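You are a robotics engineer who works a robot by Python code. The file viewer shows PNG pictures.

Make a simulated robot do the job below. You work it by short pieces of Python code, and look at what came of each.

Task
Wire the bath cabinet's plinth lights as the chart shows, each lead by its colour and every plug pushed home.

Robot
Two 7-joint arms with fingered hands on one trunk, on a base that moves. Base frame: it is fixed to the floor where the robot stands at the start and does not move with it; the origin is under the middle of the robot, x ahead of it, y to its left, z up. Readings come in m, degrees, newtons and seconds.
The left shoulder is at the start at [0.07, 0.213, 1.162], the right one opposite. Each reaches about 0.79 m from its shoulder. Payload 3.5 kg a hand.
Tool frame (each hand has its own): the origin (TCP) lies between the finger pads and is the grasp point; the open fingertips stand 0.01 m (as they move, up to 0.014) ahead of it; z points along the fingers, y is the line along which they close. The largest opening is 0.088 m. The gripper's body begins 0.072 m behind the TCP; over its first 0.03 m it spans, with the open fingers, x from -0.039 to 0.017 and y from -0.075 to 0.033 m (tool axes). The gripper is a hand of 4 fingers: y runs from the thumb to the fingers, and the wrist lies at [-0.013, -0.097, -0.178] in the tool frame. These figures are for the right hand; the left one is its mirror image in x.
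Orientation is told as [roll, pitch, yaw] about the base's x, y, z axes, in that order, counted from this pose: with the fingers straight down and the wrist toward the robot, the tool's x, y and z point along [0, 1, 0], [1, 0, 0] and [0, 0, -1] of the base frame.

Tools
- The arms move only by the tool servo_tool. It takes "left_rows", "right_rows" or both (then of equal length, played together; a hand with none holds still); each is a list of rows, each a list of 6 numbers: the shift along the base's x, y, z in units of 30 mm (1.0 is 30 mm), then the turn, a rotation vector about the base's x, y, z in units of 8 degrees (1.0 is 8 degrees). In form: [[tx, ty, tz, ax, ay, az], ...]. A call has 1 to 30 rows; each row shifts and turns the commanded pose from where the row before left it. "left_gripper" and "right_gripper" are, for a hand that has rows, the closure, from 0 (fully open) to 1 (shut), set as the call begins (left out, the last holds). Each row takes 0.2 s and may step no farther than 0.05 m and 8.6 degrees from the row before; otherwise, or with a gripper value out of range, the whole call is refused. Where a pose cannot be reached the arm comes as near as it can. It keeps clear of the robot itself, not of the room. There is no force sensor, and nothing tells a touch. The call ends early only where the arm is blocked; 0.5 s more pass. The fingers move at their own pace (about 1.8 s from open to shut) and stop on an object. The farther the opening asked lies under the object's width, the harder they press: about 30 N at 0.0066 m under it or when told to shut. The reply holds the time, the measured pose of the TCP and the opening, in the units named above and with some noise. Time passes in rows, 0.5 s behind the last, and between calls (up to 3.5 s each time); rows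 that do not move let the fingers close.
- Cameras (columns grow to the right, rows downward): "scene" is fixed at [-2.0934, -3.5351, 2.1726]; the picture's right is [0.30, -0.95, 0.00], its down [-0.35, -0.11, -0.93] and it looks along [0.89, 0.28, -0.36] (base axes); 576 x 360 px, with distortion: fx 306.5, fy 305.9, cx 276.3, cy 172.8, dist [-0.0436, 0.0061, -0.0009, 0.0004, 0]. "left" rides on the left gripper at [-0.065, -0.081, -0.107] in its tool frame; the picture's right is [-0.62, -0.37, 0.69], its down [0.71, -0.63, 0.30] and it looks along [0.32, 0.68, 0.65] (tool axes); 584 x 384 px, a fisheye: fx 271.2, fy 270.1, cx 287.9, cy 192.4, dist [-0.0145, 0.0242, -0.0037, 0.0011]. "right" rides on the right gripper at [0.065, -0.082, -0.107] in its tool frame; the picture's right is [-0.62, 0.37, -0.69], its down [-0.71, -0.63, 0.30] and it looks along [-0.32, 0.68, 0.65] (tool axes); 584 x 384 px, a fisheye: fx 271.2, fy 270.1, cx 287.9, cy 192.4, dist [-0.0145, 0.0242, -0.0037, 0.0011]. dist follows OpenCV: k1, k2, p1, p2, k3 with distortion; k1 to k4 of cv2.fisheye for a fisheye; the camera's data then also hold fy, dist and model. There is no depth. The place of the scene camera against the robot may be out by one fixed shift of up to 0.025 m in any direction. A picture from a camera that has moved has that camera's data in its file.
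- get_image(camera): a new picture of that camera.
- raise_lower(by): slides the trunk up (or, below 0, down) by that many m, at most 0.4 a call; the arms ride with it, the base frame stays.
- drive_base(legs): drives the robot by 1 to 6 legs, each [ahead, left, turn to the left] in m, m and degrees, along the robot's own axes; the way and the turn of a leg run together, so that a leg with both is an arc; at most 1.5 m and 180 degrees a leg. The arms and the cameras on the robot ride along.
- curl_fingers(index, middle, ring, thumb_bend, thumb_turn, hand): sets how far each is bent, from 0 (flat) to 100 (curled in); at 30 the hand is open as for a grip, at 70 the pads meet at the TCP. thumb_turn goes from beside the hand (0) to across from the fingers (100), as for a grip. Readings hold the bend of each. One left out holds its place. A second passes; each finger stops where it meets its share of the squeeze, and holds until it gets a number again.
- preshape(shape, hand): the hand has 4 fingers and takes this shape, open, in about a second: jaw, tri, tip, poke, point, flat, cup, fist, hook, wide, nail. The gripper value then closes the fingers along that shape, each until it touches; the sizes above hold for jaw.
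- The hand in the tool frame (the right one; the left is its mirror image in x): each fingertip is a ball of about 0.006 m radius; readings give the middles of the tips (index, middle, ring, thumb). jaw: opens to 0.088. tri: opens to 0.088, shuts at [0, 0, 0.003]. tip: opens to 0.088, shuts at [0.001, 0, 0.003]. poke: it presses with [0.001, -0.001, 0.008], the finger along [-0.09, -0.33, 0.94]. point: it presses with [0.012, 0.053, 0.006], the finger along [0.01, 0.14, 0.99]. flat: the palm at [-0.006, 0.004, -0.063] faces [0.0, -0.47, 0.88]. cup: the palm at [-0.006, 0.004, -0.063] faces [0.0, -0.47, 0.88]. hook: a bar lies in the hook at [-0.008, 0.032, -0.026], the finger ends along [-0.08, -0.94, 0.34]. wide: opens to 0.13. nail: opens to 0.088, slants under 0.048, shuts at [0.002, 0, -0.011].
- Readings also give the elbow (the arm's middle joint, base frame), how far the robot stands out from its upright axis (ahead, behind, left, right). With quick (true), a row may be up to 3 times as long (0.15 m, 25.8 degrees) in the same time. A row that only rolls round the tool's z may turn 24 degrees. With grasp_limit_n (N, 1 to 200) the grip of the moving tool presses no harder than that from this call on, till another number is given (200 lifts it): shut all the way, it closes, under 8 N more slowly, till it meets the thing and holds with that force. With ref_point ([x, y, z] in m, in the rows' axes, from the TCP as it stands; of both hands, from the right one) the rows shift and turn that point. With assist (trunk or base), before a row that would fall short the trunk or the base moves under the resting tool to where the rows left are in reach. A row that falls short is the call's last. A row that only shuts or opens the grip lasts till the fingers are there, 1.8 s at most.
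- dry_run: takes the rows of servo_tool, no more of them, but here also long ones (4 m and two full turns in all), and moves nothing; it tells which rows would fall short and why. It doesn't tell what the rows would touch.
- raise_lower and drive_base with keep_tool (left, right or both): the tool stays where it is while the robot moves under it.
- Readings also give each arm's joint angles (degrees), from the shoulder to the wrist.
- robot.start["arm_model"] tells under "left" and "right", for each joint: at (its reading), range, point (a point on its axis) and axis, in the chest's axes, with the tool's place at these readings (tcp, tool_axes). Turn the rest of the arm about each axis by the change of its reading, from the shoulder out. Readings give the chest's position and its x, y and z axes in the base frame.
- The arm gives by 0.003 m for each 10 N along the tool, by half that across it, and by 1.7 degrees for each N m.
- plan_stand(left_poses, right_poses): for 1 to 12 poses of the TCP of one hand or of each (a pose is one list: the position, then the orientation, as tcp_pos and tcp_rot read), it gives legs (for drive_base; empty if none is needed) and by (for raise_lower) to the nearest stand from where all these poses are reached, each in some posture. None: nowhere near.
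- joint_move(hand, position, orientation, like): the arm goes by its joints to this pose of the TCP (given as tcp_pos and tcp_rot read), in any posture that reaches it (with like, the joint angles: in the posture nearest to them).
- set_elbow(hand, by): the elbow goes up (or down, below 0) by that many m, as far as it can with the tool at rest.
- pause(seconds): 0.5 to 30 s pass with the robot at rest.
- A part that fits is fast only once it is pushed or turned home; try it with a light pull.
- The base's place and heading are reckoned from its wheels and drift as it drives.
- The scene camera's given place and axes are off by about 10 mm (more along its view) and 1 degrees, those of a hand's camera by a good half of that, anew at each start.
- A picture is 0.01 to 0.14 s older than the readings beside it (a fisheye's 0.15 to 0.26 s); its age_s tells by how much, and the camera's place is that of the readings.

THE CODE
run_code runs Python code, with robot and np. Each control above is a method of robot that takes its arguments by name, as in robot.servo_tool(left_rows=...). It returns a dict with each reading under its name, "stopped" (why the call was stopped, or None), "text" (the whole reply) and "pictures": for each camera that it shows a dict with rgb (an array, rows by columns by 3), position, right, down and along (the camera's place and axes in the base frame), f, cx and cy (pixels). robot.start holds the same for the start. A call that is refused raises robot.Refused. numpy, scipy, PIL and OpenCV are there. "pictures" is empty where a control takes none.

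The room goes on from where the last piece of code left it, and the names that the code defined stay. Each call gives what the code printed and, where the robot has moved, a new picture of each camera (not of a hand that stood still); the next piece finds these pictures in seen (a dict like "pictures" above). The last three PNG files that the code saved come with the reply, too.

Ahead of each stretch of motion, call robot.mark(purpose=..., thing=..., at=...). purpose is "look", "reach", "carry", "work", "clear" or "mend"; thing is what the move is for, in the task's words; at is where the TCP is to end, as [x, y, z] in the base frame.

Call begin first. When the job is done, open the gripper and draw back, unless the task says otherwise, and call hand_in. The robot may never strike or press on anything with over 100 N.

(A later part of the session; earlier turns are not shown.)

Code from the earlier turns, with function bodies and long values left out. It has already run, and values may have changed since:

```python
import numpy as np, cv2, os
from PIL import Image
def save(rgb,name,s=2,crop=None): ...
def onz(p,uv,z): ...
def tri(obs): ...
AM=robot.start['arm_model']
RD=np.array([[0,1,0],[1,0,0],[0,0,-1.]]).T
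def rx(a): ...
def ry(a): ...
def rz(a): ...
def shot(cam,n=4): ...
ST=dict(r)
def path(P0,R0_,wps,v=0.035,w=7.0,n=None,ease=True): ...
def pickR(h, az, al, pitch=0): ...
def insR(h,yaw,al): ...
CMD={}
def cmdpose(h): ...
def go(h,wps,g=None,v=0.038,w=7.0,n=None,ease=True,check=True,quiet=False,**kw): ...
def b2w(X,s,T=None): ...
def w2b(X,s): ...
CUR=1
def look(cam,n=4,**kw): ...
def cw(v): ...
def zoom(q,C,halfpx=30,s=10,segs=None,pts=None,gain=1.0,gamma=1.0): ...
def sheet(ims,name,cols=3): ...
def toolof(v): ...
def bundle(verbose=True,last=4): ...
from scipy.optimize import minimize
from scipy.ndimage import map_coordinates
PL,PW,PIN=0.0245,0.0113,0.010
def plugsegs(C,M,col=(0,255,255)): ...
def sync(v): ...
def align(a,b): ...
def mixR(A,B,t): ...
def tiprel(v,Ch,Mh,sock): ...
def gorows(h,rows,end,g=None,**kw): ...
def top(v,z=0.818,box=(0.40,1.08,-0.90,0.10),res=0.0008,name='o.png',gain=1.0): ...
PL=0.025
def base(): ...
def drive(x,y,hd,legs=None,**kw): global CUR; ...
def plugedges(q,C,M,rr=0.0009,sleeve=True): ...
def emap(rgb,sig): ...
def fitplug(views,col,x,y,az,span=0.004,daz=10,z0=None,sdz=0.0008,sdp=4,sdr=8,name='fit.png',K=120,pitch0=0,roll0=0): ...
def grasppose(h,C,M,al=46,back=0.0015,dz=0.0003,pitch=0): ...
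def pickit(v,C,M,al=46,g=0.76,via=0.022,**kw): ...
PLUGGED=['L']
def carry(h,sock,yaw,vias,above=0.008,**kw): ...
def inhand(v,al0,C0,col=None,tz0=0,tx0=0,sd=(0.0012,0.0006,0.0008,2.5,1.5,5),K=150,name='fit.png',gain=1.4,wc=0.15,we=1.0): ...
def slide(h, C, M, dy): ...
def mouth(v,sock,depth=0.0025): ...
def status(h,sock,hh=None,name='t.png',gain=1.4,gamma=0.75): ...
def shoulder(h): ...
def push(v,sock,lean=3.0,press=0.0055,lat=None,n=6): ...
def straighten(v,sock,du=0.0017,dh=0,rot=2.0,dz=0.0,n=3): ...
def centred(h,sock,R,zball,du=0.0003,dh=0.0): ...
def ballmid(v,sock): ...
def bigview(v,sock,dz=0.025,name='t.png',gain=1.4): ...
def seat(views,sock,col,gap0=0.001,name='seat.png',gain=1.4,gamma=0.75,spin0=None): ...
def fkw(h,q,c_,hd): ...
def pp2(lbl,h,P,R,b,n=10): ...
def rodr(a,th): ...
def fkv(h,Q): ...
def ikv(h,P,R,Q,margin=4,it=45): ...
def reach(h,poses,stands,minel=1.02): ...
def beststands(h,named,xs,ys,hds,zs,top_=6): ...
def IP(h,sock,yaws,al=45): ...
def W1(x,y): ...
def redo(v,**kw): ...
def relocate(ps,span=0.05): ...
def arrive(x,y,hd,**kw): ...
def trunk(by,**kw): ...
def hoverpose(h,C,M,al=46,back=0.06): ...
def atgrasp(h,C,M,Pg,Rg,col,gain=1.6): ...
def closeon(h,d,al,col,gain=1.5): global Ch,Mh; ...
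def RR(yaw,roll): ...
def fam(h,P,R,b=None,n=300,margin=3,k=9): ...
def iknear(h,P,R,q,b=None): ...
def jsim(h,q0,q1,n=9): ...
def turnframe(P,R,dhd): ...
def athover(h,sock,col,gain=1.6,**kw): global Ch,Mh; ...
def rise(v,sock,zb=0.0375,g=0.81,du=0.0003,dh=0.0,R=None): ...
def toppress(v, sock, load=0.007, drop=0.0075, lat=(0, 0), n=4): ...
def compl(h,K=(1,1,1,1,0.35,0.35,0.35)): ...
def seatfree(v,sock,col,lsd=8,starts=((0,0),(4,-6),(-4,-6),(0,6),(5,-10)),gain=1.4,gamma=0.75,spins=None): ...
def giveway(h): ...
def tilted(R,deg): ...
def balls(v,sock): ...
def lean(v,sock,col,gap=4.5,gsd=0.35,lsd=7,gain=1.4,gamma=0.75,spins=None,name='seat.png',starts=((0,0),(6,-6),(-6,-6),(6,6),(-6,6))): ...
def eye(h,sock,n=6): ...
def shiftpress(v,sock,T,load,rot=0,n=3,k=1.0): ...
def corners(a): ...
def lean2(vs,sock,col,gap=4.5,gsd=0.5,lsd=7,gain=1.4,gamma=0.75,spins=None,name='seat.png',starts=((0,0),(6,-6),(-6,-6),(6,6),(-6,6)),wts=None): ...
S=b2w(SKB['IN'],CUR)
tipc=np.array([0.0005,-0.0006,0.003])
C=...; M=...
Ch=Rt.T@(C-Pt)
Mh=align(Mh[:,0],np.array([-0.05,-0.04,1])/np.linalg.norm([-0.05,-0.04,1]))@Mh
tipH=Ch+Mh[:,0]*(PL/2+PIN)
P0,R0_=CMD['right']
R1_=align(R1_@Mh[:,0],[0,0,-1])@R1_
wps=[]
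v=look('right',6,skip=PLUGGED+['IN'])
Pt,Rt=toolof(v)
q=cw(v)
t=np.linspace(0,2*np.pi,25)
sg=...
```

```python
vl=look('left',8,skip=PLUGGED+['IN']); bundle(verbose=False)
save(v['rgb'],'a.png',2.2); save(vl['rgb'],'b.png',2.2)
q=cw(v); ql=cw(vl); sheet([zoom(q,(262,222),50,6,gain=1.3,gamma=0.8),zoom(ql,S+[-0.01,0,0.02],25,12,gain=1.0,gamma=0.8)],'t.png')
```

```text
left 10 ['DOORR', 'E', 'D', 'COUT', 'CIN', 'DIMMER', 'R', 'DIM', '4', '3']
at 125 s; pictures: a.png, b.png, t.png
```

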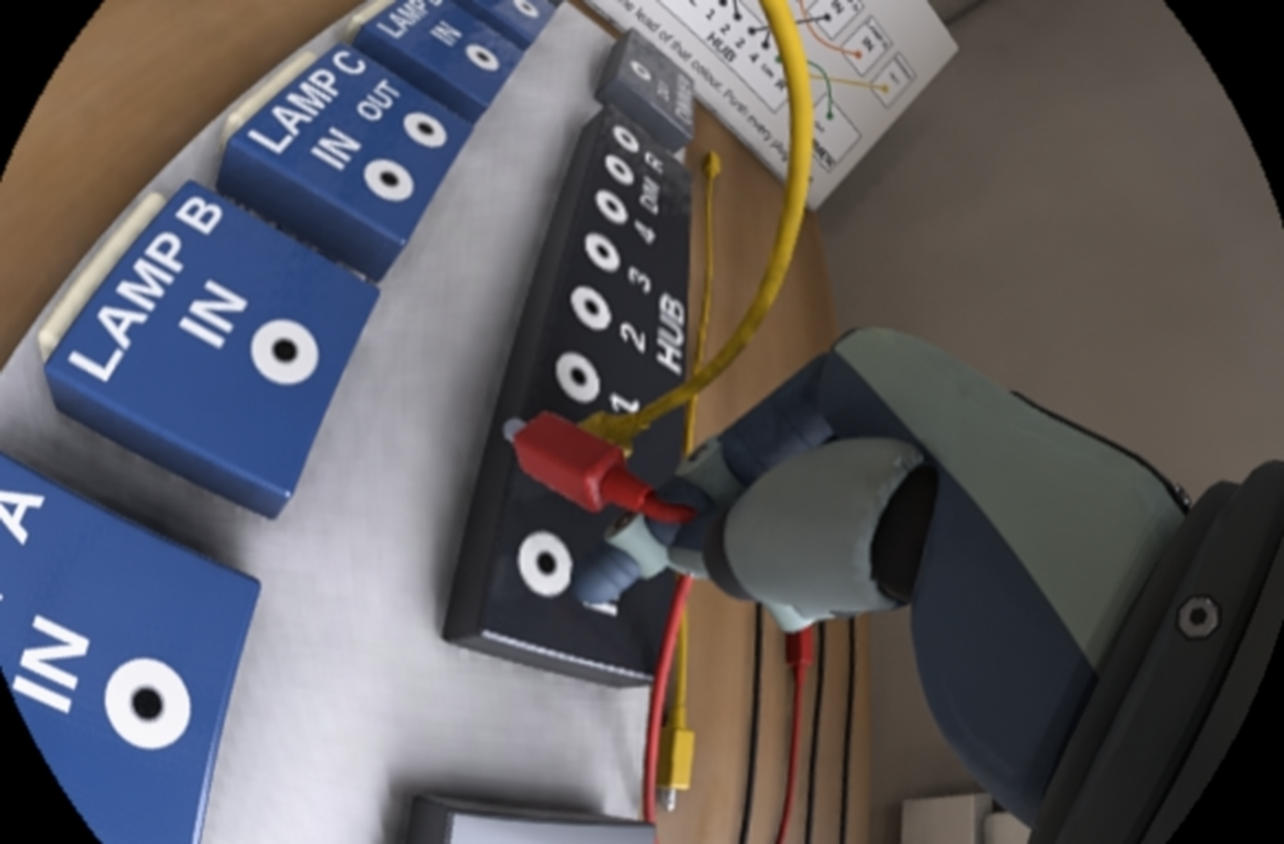

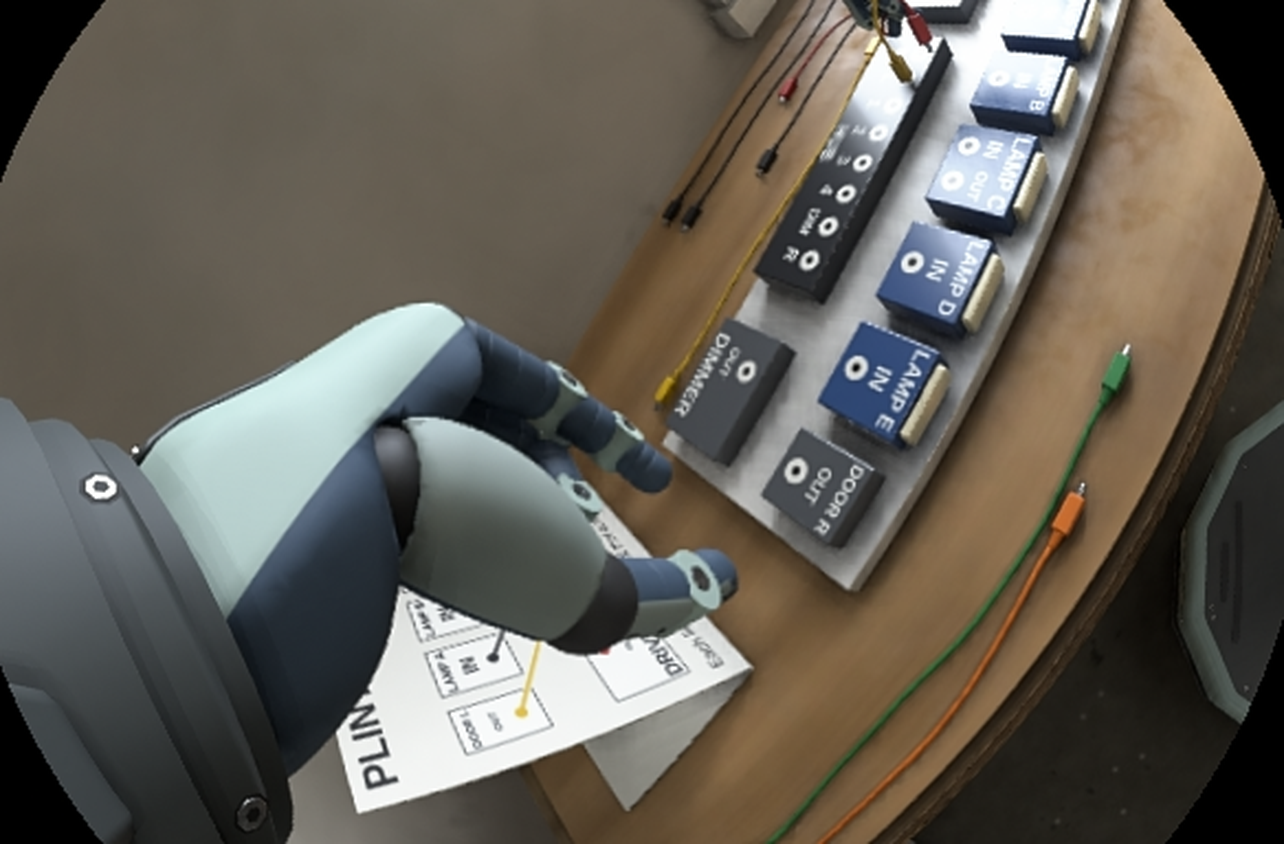

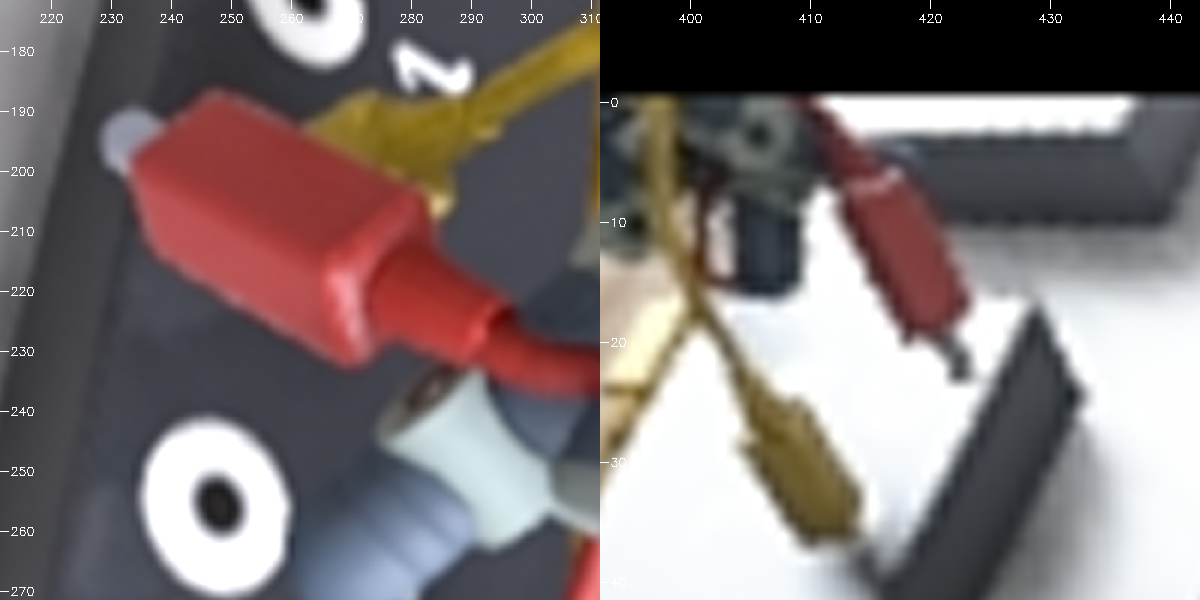

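```python
def freefit(vs,col,C0,ax0,wts=None,name='fit.png',gain=1.3,gamma=0.8,psd=0.002,asd=6,spins=np.arange(0,90,10)):
    qs=[cw(v) for v in vs]; wts=wts or [1]*len(qs); Gs=[emap(q['rgb'],0.6) for q in qs]
    M0=align(np.array([0,0,-1.]),ax0/np.linalg.norm(ax0))@np.array([[0,0,-1.],[0,1,0],[1,0,0]]).T
    def mk(a): return C0+a[:3]*0.001,M0@ry(a[3]*2)@rz(a[4]*2)@rx(a[5]*5)
    def sc(q,G,C,M):
        uv,n,W=plugedges(q,C,M); x=np.clip(uv[:,0],0,582.9); y=np.clip(uv[:,1],0,382.9)
        smp=lambda I: np.stack([map_coordinates(I[...,k],[y,x],order=1) for k in range(3)],1)
        g=np.linalg.norm(smp(G[0])*n[:,:1]+smp(G[1])*n[:,1:],axis=1); g=g/(g+0.1)*1.4 if np.linalg.norm(q['position']-C)<0.2 else g/(g+0.4)*2.5
        return (g*W).sum()/50
    cost=lambda a:-150*sum(w*sc(q,G,*mk(a)) for q,G,w in zip(qs,Gs,wts))+0.5*((a[:3]@a[:3])*(0.001/psd)**2+(a[3]**2+a[4]**2)*(2/asd)**2)
    st=sorted((np.array([0,0,0,0,0,s/5]) for s in spins),key=cost)[:3]
    rs=[minimize(cost,a0,method='Nelder-Mead',options=dict(initial_simplex=np.vstack([a0,a0+0.7*np.eye(6)]),xatol=0.03,fatol=0.02,maxfev=800)) for a0 in st]
    a=min(rs,key=lambda r:r.fun).x; C,M=mk(a); ims=[]
    for q in qs:
        hp=int(np.clip(0.026/np.linalg.norm(q['position']-C)*271,14,50)); ims+=[zoom(q,C,hp,520//(2*hp),segs=sg,gain=gain,gamma=gamma) for sg in (None,plugsegs(C,M))]
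    if name: sheet(ims,name,2)
    print('centre',C,'axis',np.round(M[:,0],3),'tip',C+M[:,0]*(PL/2+PIN),[round(r.fun,1) for r in rs]); return C,M
```

```text
(obs)
at 125 s; pictures: none, as the robot has not moved
```

```python
A_,e1=tri([(q,np.array([231,194.])),(ql,np.array([422.5,23]))]); B_,e2=tri([(q,np.array([276,217.])),(ql,np.array([415,6.8]))]); print(A_-S,e1,B_-S,e2,np.linalg.norm(A_-B_))
ax=(A_-B_)/np.linalg.norm(A_-B_); C,M=freefit([v,vl],'red',B_+ax*PL/2,ax)
Pt,Rt=toolof(v); print('rel socket',np.round((C-S)*1000,1),'in tool',np.round(Rt.T@(C-Pt)*1000,1),np.round(Rt.T@M[:,0],2)); print(np.round(M,2))
```

```text
[-0.0321  0.0187  0.0232] [array([1.4, 0. ]), array([0.4, 0.1])] [-0.019   0.0012  0.0496] [array([0.5, 0. ]), array([0.1, 0. ])] 0.03425841071470363
centre [ 0.7376 -0.464   0.8963] axis [-0.467  0.491 -0.735] tip [ 0.7271 -0.453   0.8797] [np.float64(-235.0), np.float64(-235.0), np.float64(-235.0)]
rel socket [-22.9   8.2  38.1] in tool [25.2  2.  -4.5] [0.56 0.29 0.78]
[[-0.47  0.57  0.67]
 [ 0.49  0.8  -0.34]
 [-0.74  0.17 -0.66]]
at 125 s; pictures: fit.png
```

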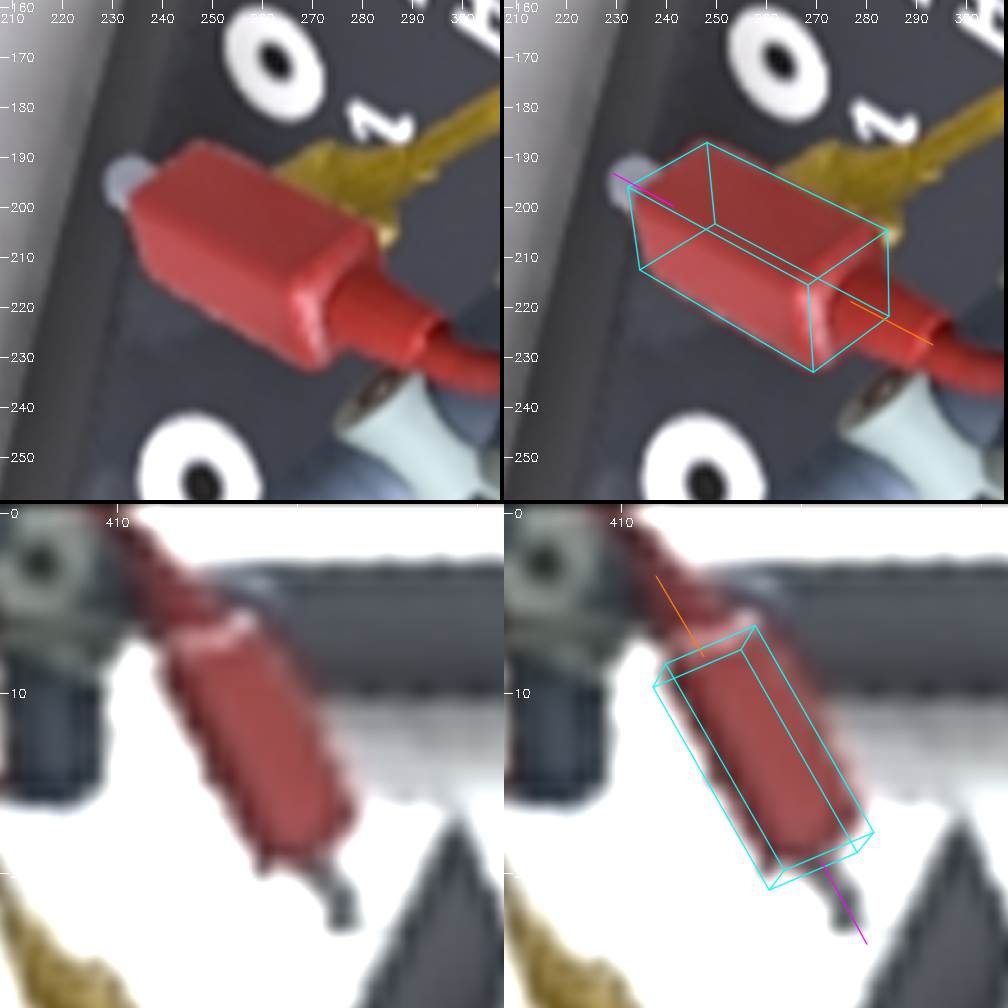

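```python
robot.mark(purpose='mend',thing='red plug: set it down to grip it anew',at=[0.893,-0.18,0.83])
P0,R0_=CMD['right']; Rv=lambda yaw,t=0: rz(yaw)@rx(t)@RD
wps=[(np.array([0.80,-0.487,0.92]),Rv(70)),(np.array([0.875,-0.45,0.955]),Rv(60)),(np.array([0.897,-0.31,0.935]),Rv(40,5)),(np.array([0.895,-0.195,0.865]),Rv(28,10)),(np.array([0.893,-0.175,0.831]),Rv(26,10))]
go('right',wps,v=0.033)
```

```text
right 16 rows; stopped None pos [ 0.8909 -0.1764  0.8281] err mm [-2.1 -1.4 -2.9] rot err [-0.  -0.1  0.3] w 0.0 q [96.1, 6.3, 15.5, 27.1, 7.0, -31.3, -6.0] chest z 1.0771
at 130 s; pictures: scene, right
```

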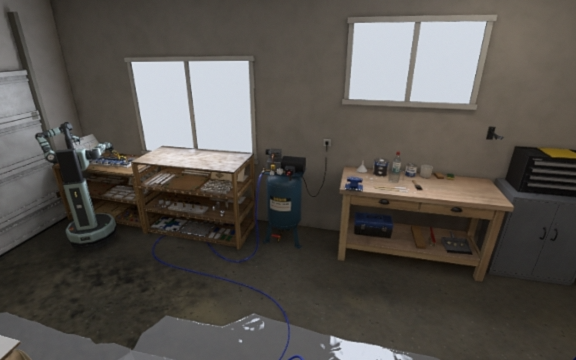

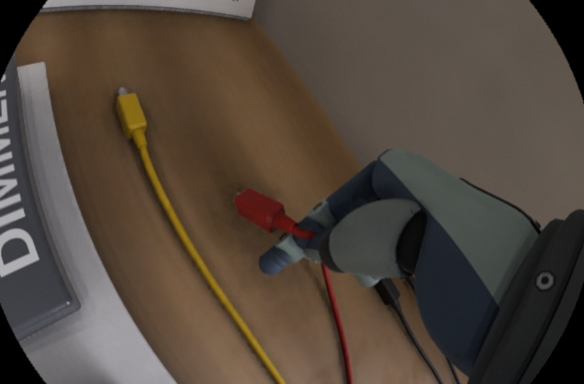

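```python
P0,R0_=CMD['right']; R1_=pickR('right',92,46); P1=np.array([0.893,-0.15,0.821])-R1_[:,2]*0.065
rows=[[0.]*6]*3+path(P0,R0_,[(P0+[0,-0.005,0.018],mixR(R0_,R1_,0.25)),(P1,R1_)])
gorows('right',rows,(P1,R1_),g=0.72)
```

```text
right 11 rows; stopped None pos [ 0.894  -0.1967  0.8659] err [-0.6  0.  -0.3] w 0.0272 q [105.8, 28.3, 32.1, 61.9, 0.4, -0.3, 11.9] chest z 1.0771
at 134 s; pictures: scene, right
```

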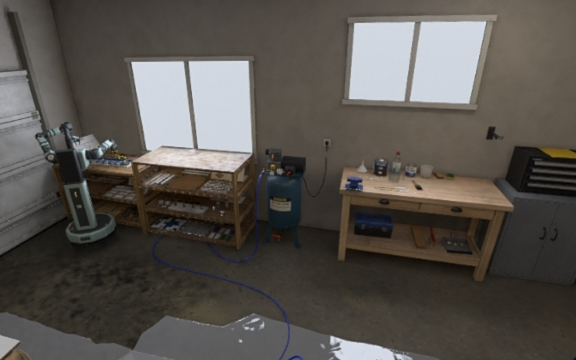

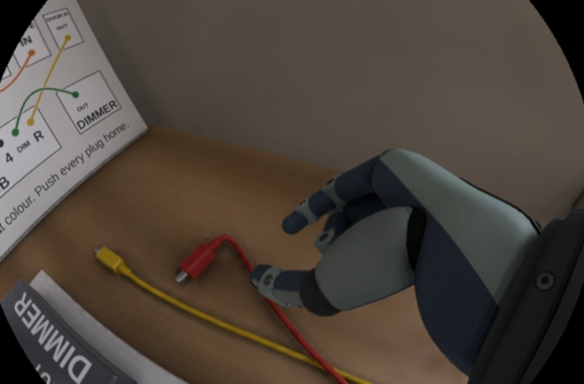

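```python
v=look('right',6,skip=PLUGGED); vl=look('left',8,skip=PLUGGED); bundle(last=2)
save(v['rgb'],'a.png',2); top(vl,box=(0.55,1.08,-0.85,0.0),res=0.0008,name='o.png',gain=1.2);
```

```text
right 0 []
left 10 ['DOORR', 'E', 'D', 'COUT', 'CIN', 'DIMMER', 'R', 'DIM', '4', '3']
('left', [-4.1, 3.8, 0.3], [-0.2, -0.22, 0.23]) ('right', [1.1, -0.1, 3.4], [0.62, -0.56, -0.19]) sd [[0.3, 0.3, 0.4], [0.2, 0.2, 0.3]]
stand 4 [-2.06 -2.04 -1.11] z 0.8581
  left 4 10 rms 0.06 max 0.25 [-0.5  1.3  0.5] [-0.02  0.04  0.14]
  left 4 10 rms 0.04 max 0.12 [ 0.4 -0.1  0.5] [-0.02 -0.09  0.05]
at 134 s; pictures: a.png, o.png
```

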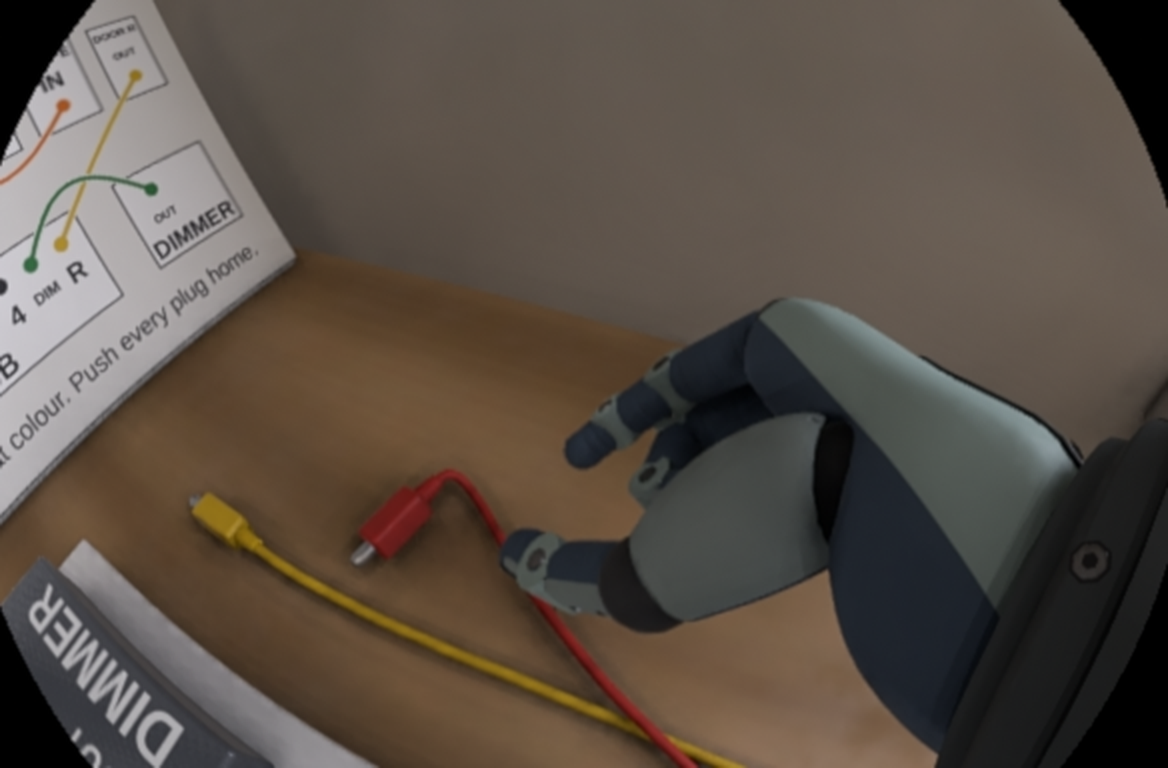

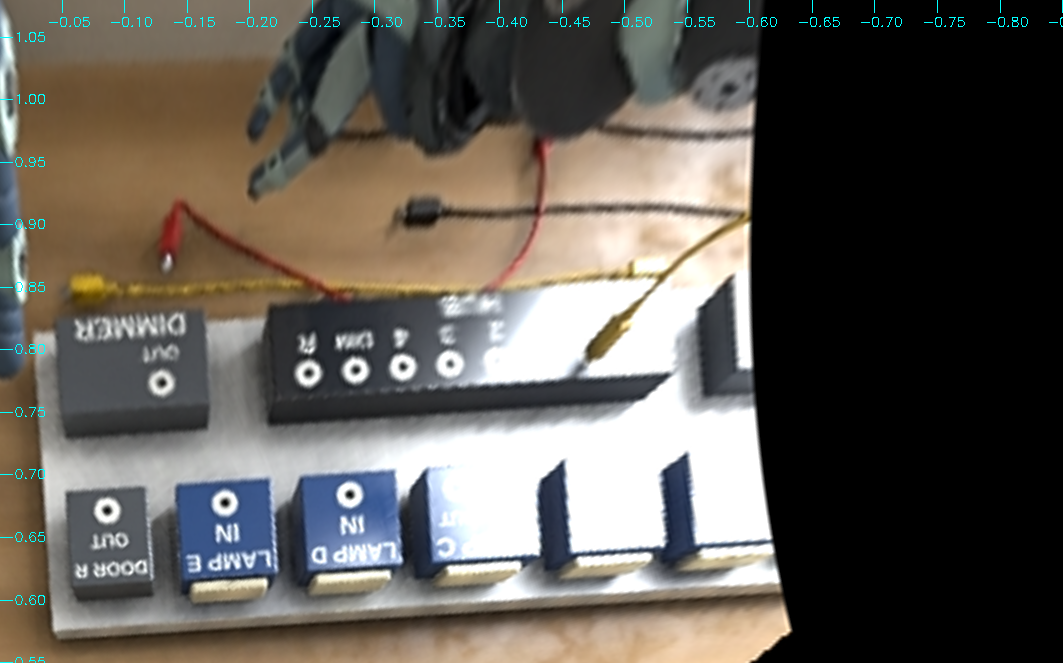

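```python
C,M=fitplug([v,vl],'red',0.892,-0.133,172,span=0.008)
print(onz(cw(v),np.array([225,236.]),0.815),onz(cw(v),np.array([252,272.]),0.815),onz(cw(v),np.array([345,382.]),0.817))
Image.fromarray(zoom(cw(vl),np.array([0.93,-0.40,0.818]),45,10,gain=1.2,gamma=0.8)).save('t.png')
b=[*base(),ST['chest position'][2]]
for al in (46,35,20,0,-20,-35):
    print('kinked al',al,[int(reach('right',[(C+[0,0,0.003],pickR('right',az,al))],[b])[0][0,0]) for az in (172,150,130,110,90)])
for az in (-60,-40,-20,0,20,40,60):
    print('tail az',az,[int(reach('right',[(np.array([0.97,-0.435,0.821]),pickR('right',az,al))],[b],minel=0.95)[0][0,0]) for al in (46,35)])
```

```text
red centre [ 0.8849 -0.135   0.8186] az 172.5 pitch -1.2 roll 4.3 shifts [-0.3 -0.2] costs [(-133.9, 173), (-133.7, 172), (-133.9, 172)]
[ 0.9155 -0.139   0.815 ] [ 0.8967 -0.1739  0.815 ] [ 0.8493 -0.2592  0.817 ]
kinked al 46 [-1, -1, -1, -1, 26]
kinked al 35 [-1, -1, -1, -1, 21]
kinked al 20 [-1, -1, -1, -1, 2]
kinked al 0 [-1, -1, -1, -1, -1]
kinked al -20 [-1, -1, -1, -1, -1]
kinked al -35 [15, 6, -1, -1, -1]
tail az -60 [-1, -1]
tail az -40 [-1, -1]
tail az -20 [-1, -1]
tail az 0 [17, -1]
tail az 20 [34, 21]
tail az 40 [48, 41]
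tail az 60 [46, 43]
at 134 s; pictures: fit.png, t.png
```

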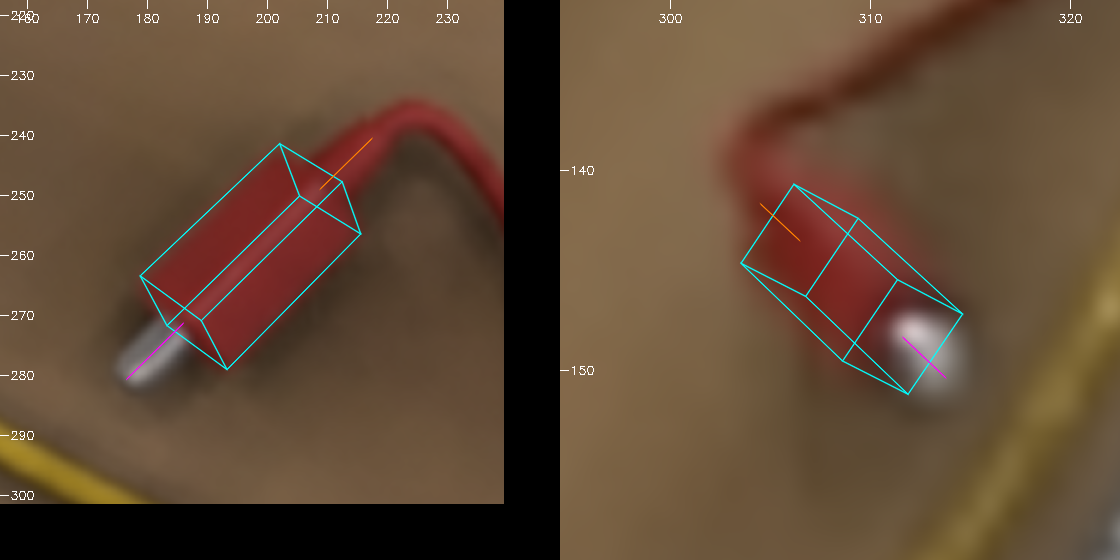

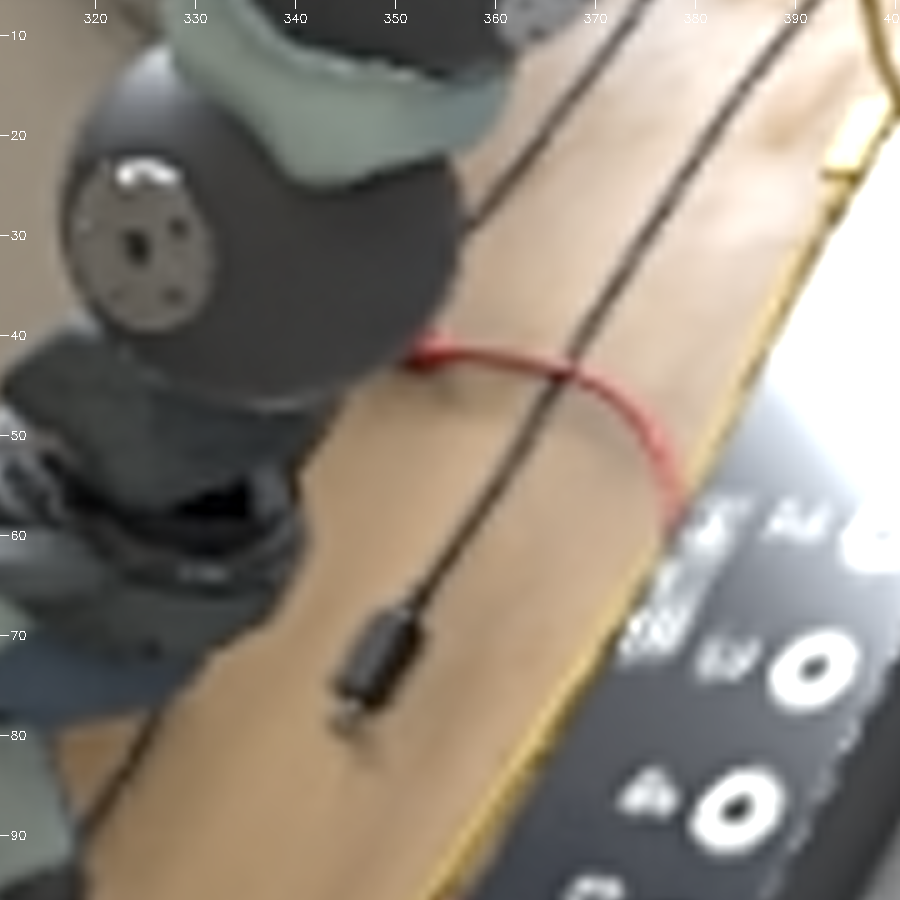

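```python
print(base(), AM['right']['range'])
for hd in (33,40,45,50,60):
  for z in (1.03,1.077):
    b=[0.1416,-0.404,hd,z]
    sc,Q=reach('right',[(C+[0,0,0.003],pickR('right',168,al)) for al in (0,-10,-20,-28)]+IP('right','IN',(100,115,130))+IP('right','DRIVER',(130,)),[b],minel=0.98)
    print(hd,z,np.round(sc[0]).astype(int).tolist(), np.round(Q[0,2]).astype(int).tolist())
for hd in (33,45):
    print(hd); fam('right',*IP('right','IN',(120,))[0],b=[0.1416,-0.404,hd,1.077])
```

```text
[ 0.1416 -0.4041 32.7   ] [[-66.0, 170.0], [-23.0, 147.0], [-147.0, 147.0], [2.0, 144.0], [-84.0, 84.0], [-115.0, 115.0], [-172.0, 172.0]]
33 1.03 [-1, -1, -1, 11, 23, 11, 15, 13] [97, 4, 18, 23, 0, -36, -59]
33 1.077 [-1, -1, -1, 4, 22, 19, 25, 16] [78, -1, 20, 6, 0, -47, -61]
40 1.03 [-1, -1, 20, 31, 22, 18, 12, 26] [105, 15, 21, 40, 5, -28, -66]
40 1.077 [-1, -1, 16, 27, 23, 19, 12, 19] [98, 15, 22, 36, 3, -26, -66]
45 1.03 [-1, 16, 31, 40, 21, 20, 22, 24] [111, 23, 17, 51, 4, -23, -66]
45 1.077 [-1, 12, 28, 37, 22, 20, 15, 26] [105, 23, 18, 48, 2, -20, -66]
50 1.03 [6, 27, 40, 47, 20, 14, 18, 23] [117, 29, 12, 60, 3, -19, -66]
50 1.077 [-3, 24, 37, 44, 19, 21, 22, 29] [110, 29, 13, 57, 0, -16, -66]
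60 1.03 [28, 42, 49, 50, 5, 8, 13, 19] [120, 56, 36, 69, 29, -9, -93]
60 1.077 [26, 39, 49, 54, 13, 15, 20, 15] [121, 42, 2, 69, -2, -10, -68]
33
    [-43, 144, 140, 100, -67, -16, -128] [ 0.56 -0.61  1.23]
    [25, 96, 144, 105, 26, -28, -166] [ 0.49 -0.78  1.1 ]
    [47, 94, 125, 104, 31, -27, -168] [ 0.49 -0.79  1.09]
    [128, 29, -48, 97, -81, -9, -123] [ 0.58 -0.57  1.22]
    [142, 41, -36, 101, -57, -20, -131] [ 0.55 -0.64  1.23]
    [155, 53, -28, 104, -33, -26, -141] [ 0.53 -0.7   1.22]
    [167, 65, -24, 105, -11, -29, -150] [ 0.51 -0.74  1.19]
45
    [-40, 138, 116, 102, -81, -14, -130] [ 0.59 -0.56  1.22]
    [-13, 129, 119, 107, -51, -26, -140] [ 0.55 -0.64  1.24]
    [9, 123, 117, 109, -27, -31, -148] [ 0.52 -0.7   1.22]
    [43, 116, 107, 110, 4, -32, -160] [ 0.49 -0.75  1.16]
    [70, 114, 96, 109, 24, -31, -168] [ 0.48 -0.77  1.11]
    [140, 42, -64, 102, -81, -14, -130] [ 0.59 -0.56  1.22]
    [163, 50, -61, 106, -54, -25, -138] [ 0.56 -0.63  1.24]
at 134 s; pictures: none, as the robot has not moved
```

```python
robot.mark(purpose='mend',thing='red plug: get in reach of it',at=[0.893,-0.197,0.866])
drive(0.1416,-0.4041,45,keep_tool='both'); print(ST['right_joint angles'],ST['left_joint angles'])
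```

```text
stopped None
left_tcp_pos [0.5132, -0.0908, 1.1059]
left_tcp_rot [-0.2, 0.3, -12.7]
right_tcp_pos [0.8974, -0.2036, 0.8646]
right_tcp_rot [46.0, -0.2, 1.2]
robot x, y, heading [0.1407, -0.4052, 44.5]
chest position [0.1434, -0.4011, 1.0744]
[116.9, 48.5, 23.9, 77.2, 0.7, 6.1, 6.7] [142.1, 15.3, 67.2, 87.5, 41.8, -35.3, -52.0]
at 136 s; pictures: scene, right, left
```

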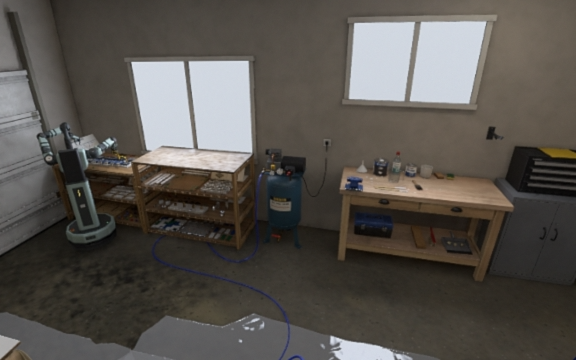

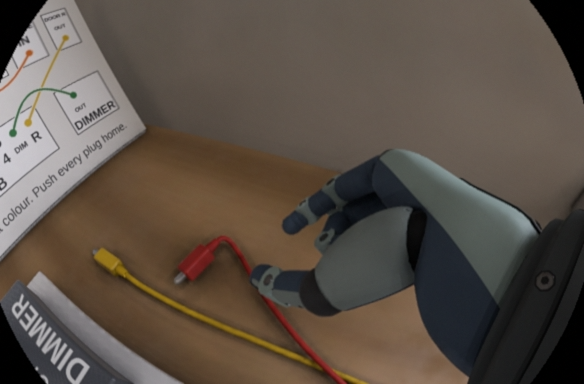

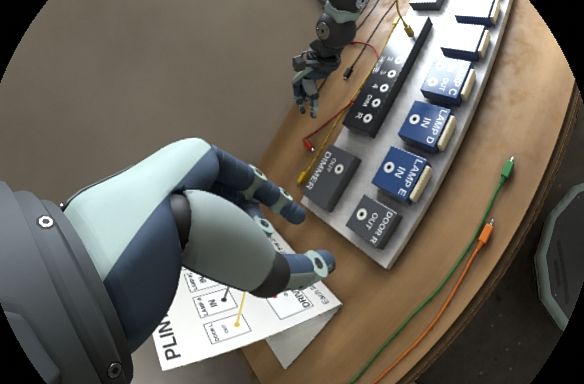

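```python
relocate([(shot('left'),'left')],span=0.02)
vl=look('left',8,skip=PLUGGED); bundle(last=1); v=look('right',6,skip=PLUGGED)
c0=b2w(w2b(C,4),CUR); C,M=fitplug([v,vl],'red',c0[0],c0[1],172,span=0.008)
```

```text
relocated: score 3.05 [-2.1 -9.  -1.8]
left 10 ['DOORR', 'E', 'D', 'COUT', 'CIN', 'DIMMER', 'R', 'DIM', '4', '3']
('left', [-4.1, 3.8, 0.3], [-0.21, -0.21, 0.23]) ('right', [1.1, -0.1, 3.4], [0.62, -0.56, -0.19]) sd [[0.3, 0.3, 0.4], [0.2, 0.2, 0.3]]
stand 5 [-3.01 -7.97 -1.64] z 0.8581
  left 5 10 rms 0.05 max 0.17 [ 0.  0. -1.] [0.05 0.05 0.  ]
right 0 []
red centre [ 0.8867 -0.1418  0.8185] az 171.9 pitch -1.0 roll 3.8 shifts [ 0.3 -0.5] costs [(-133.6, 172), (-133.6, 172), (-133.6, 172)]
at 136 s; pictures: fit.png
```

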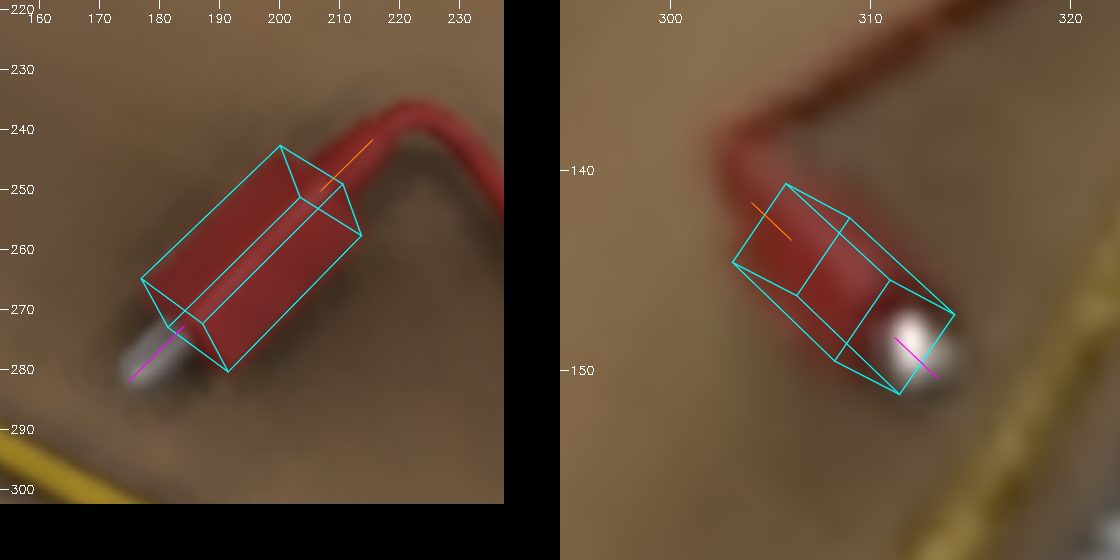

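```python
Pg,Rg=grasppose('right',C,M,-12,back=0.0035); Ph=Pg-Rg[:,2]*0.035
robot.mark(purpose='reach',thing='red plug',at=list(map(float,Pg)))
P0,R0_=cmdpose('right'); go('right',[((P0+Ph)/2+[0,0,0.008],mixR(R0_,Rg,0.5)),(Ph,Rg)],g=0.76,w=7.8)
```

```text
right 14 rows; stopped None pos [ 0.8837 -0.1411  0.8555] err mm [ 0.8 -0.5 -0.5] rot err [-0.1 -0.2  0.1] w 0.0223 q [105.4, 21.0, 3.5, 38.5, -20.4, -34.8, -46.9] chest z 1.0747
at 140 s; pictures: scene, right
```

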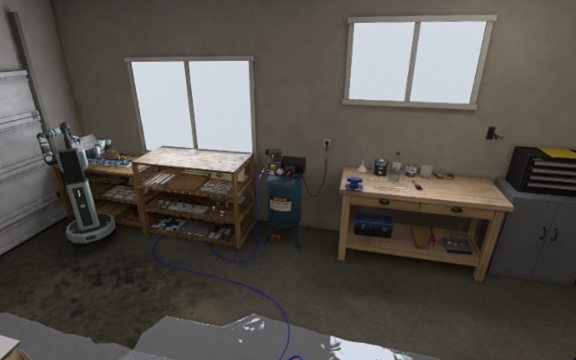

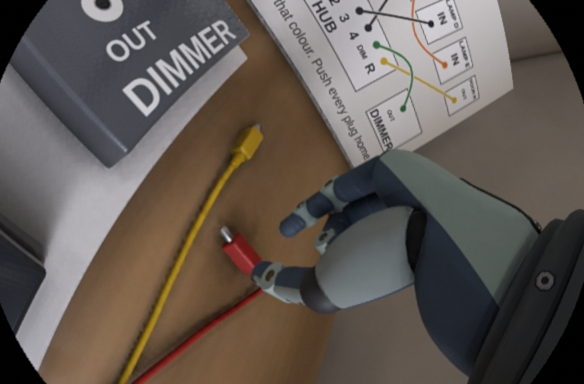

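```python
v0=v; v=look('right',6,skip=PLUGGED); bundle(last=1); C,M=fitplug([v,v0,vl],'red',C[0],C[1],172,span=0.005)
```

```text
right 0 []
('left', [-4.1, 3.8, 0.3], [-0.21, -0.21, 0.23]) ('right', [1.1, -0.1, 3.4], [0.62, -0.56, -0.19]) sd [[0.3, 0.3, 0.4], [0.2, 0.2, 0.3]]
stand 5 [-3.01 -7.97 -1.64] z 0.8581
  left 5 10 rms 0.05 max 0.17 [ 0.  0. -1.] [0.05 0.05 0.  ]
red centre [ 0.8884 -0.1414  0.8202] az 174.0 pitch -5.7 roll 5.5 shifts [ 0.4  2.4  0.7 -0.6] costs [(-173.4, 174), (-173.4, 174), (-172.6, 175)]
at 140 s; pictures: fit.png
```

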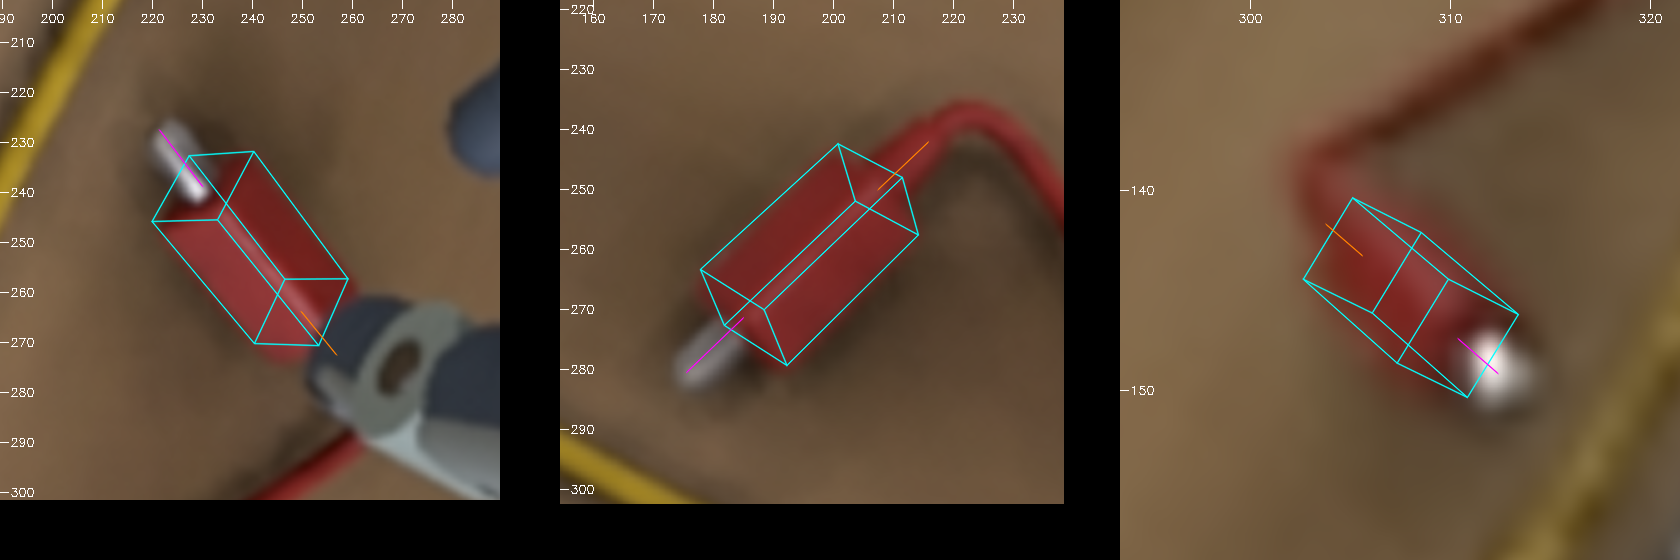

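```python
C,M=fitplug([v,v0],'red',C[0],C[1],172,span=0.004,sdp=1,sdr=2,sdz=0.0004,name=None)
C[2]=0.8182; Pg,Rg=pickit(v,C,M,al=-12,back=0.004)
```

```text
red centre [ 0.8903 -0.1404  0.8185] az 171.4 pitch -0.9 roll 2.8 shifts [-0.4  3.1] costs [(-111.8, 171), (-111.8, 171), (-111.8, 171)]
right 5 rows; stopped None pos [ 0.8923 -0.1396  0.8218] err mm [-2.   0.8  0.3] rot err [-0.1  0.1 -0. ] w 0.0223 q [94.5, 21.2, 9.6, 24.4, -19.3, -39.4, -47.9] chest z 1.0744
at 141 s; pictures: scene, right
```

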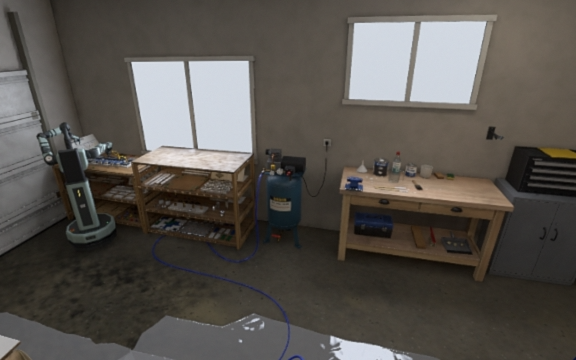

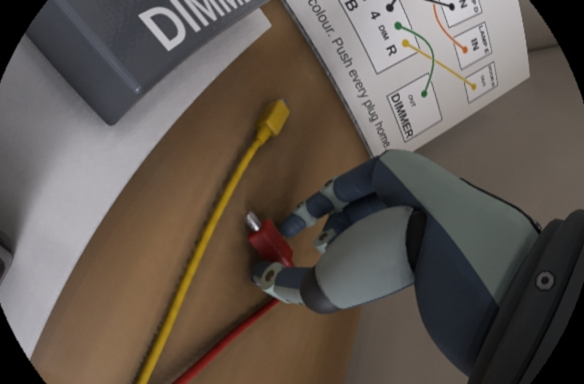

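```python
dfix=atgrasp('right',C,M,Pg,Rg,'red')
```

```text
right 0 []
hand is off by (readings) mm [-1.6  0.8  0.9] | plug seen along/across/az [0.8 1.3 2.4] -> fix [-1.  -1.2 -0.9]
at 141 s; pictures: t.png
```

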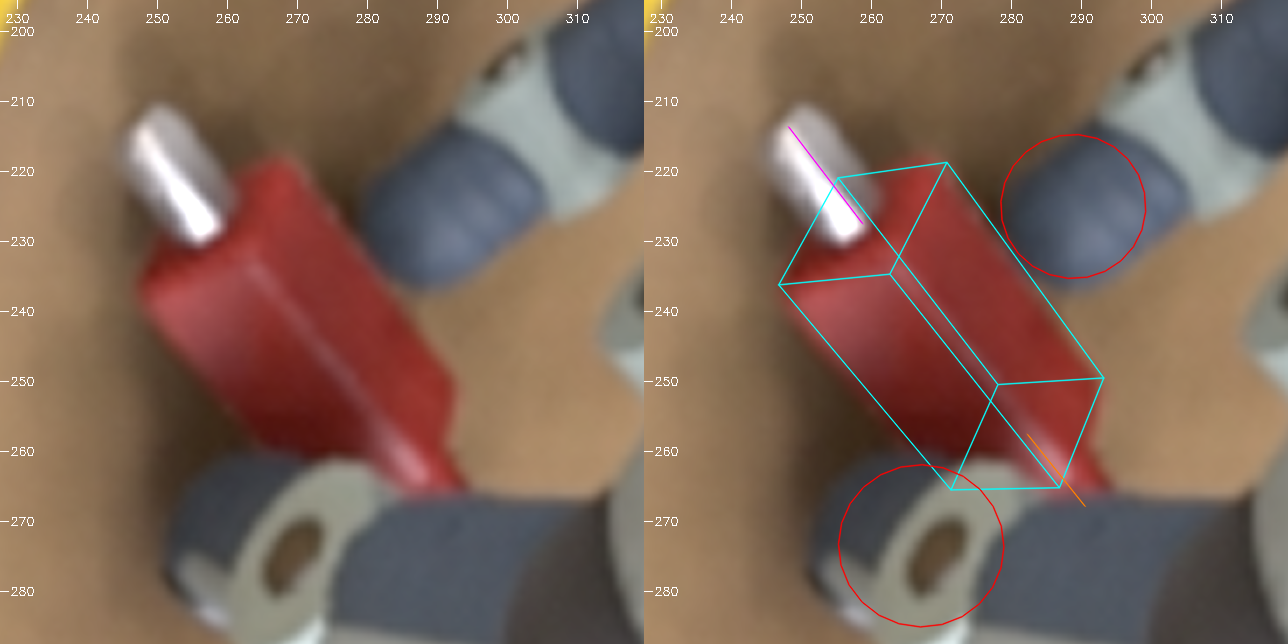

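```python
P0,R0_=CMD['right']; d=dfix*[1,1,0.5]
gorows('right',[list(map(float,d/0.03))+[0,0,0]]+[[0.]*6]*4,(P0+d,R0_),g=1.0,grasp_limit_n=6); print(ST['right_fingertips'])
```

```text
right 5 rows; stopped None pos [ 0.892  -0.14    0.8224] err [-1.3  1.6  1.4] w 0.0079 q [95.5, 21.3, 8.7, 26.3, -19.8, -38.3, -47.7] chest z 1.0743
[[0.0015, 0.0095, 0.0022], [-0.0072, -0.0034, -0.0428], [-0.0211, -0.0062, -0.049], [-0.0015, -0.0098, 0.0026]]
at 143 s; pictures: scene, right
```

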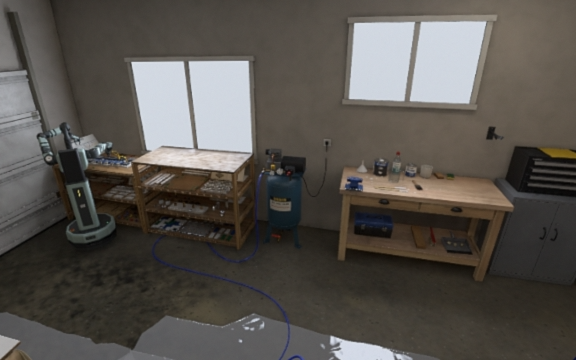

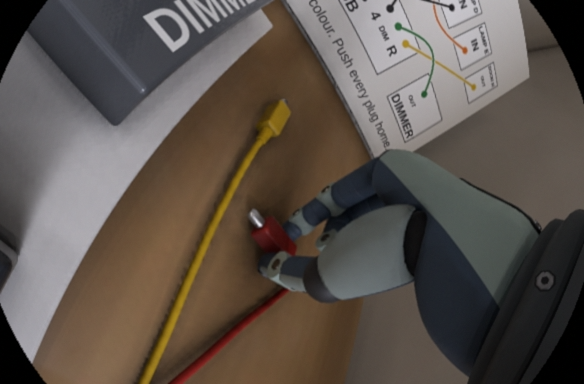

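```python
v=look('right',6,skip=PLUGGED); Pt,Rt=toolof(v); Cg=Rg.T@(C-Pg); print(Cg)
Ch,Mh=inhand(v,-12,Cg,'red',0,0,sd=(0.0015,0.001,0.001,2,3,4))
```

```text
right 0 []
[ 0.0045 -0.0006  0.0024]
in hand: d(mm) [ 0.7  0.6 -0.5] alpha,tz,tx [-10.   -1.7   1. ] tip [ 0.0272 -0.0006 -0.0022]
at 143 s; pictures: fit.png
```

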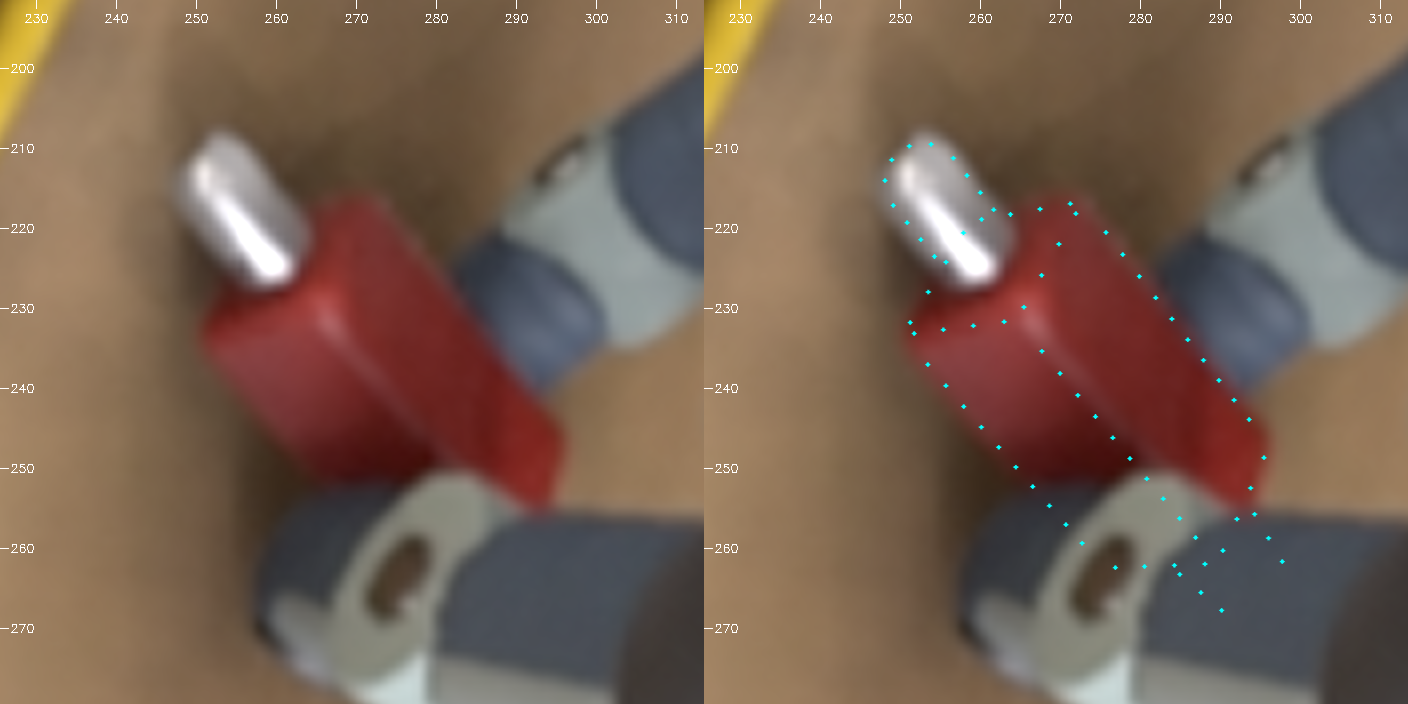

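```python
P0,R0_=CMD['right']; b0=P0+R0_@tipc; b0[2]=0.8188
wps=[]
for az,al,dz,t in ((155,-11,0.003,0.25),(118,0,0.003,0.8),(104,22,0.0003,1),(100,51,0.0,1)):
    R=pickR('right',az,al); b=b0+np.array([0.012,-0.012,0])*t+[0,0,dz]; wps.append((b-R@tipc,R))
robot.mark(purpose='mend',thing='red plug: turn it into the slanted grip',at=list(map(float,wps[-1][0])))
go('right',wps,w=7.5)
```

```text
right 17 rows; stopped None pos [ 0.9049 -0.1572  0.8213] err mm [-1.5 -0.5  1. ] rot err [0.2 0.1 0.2] w 0.0072 q [96.7, 42.1, 32.5, 55.6, -13.6, -5.6, 7.3] chest z 1.0736
at 147 s; pictures: scene, right
```

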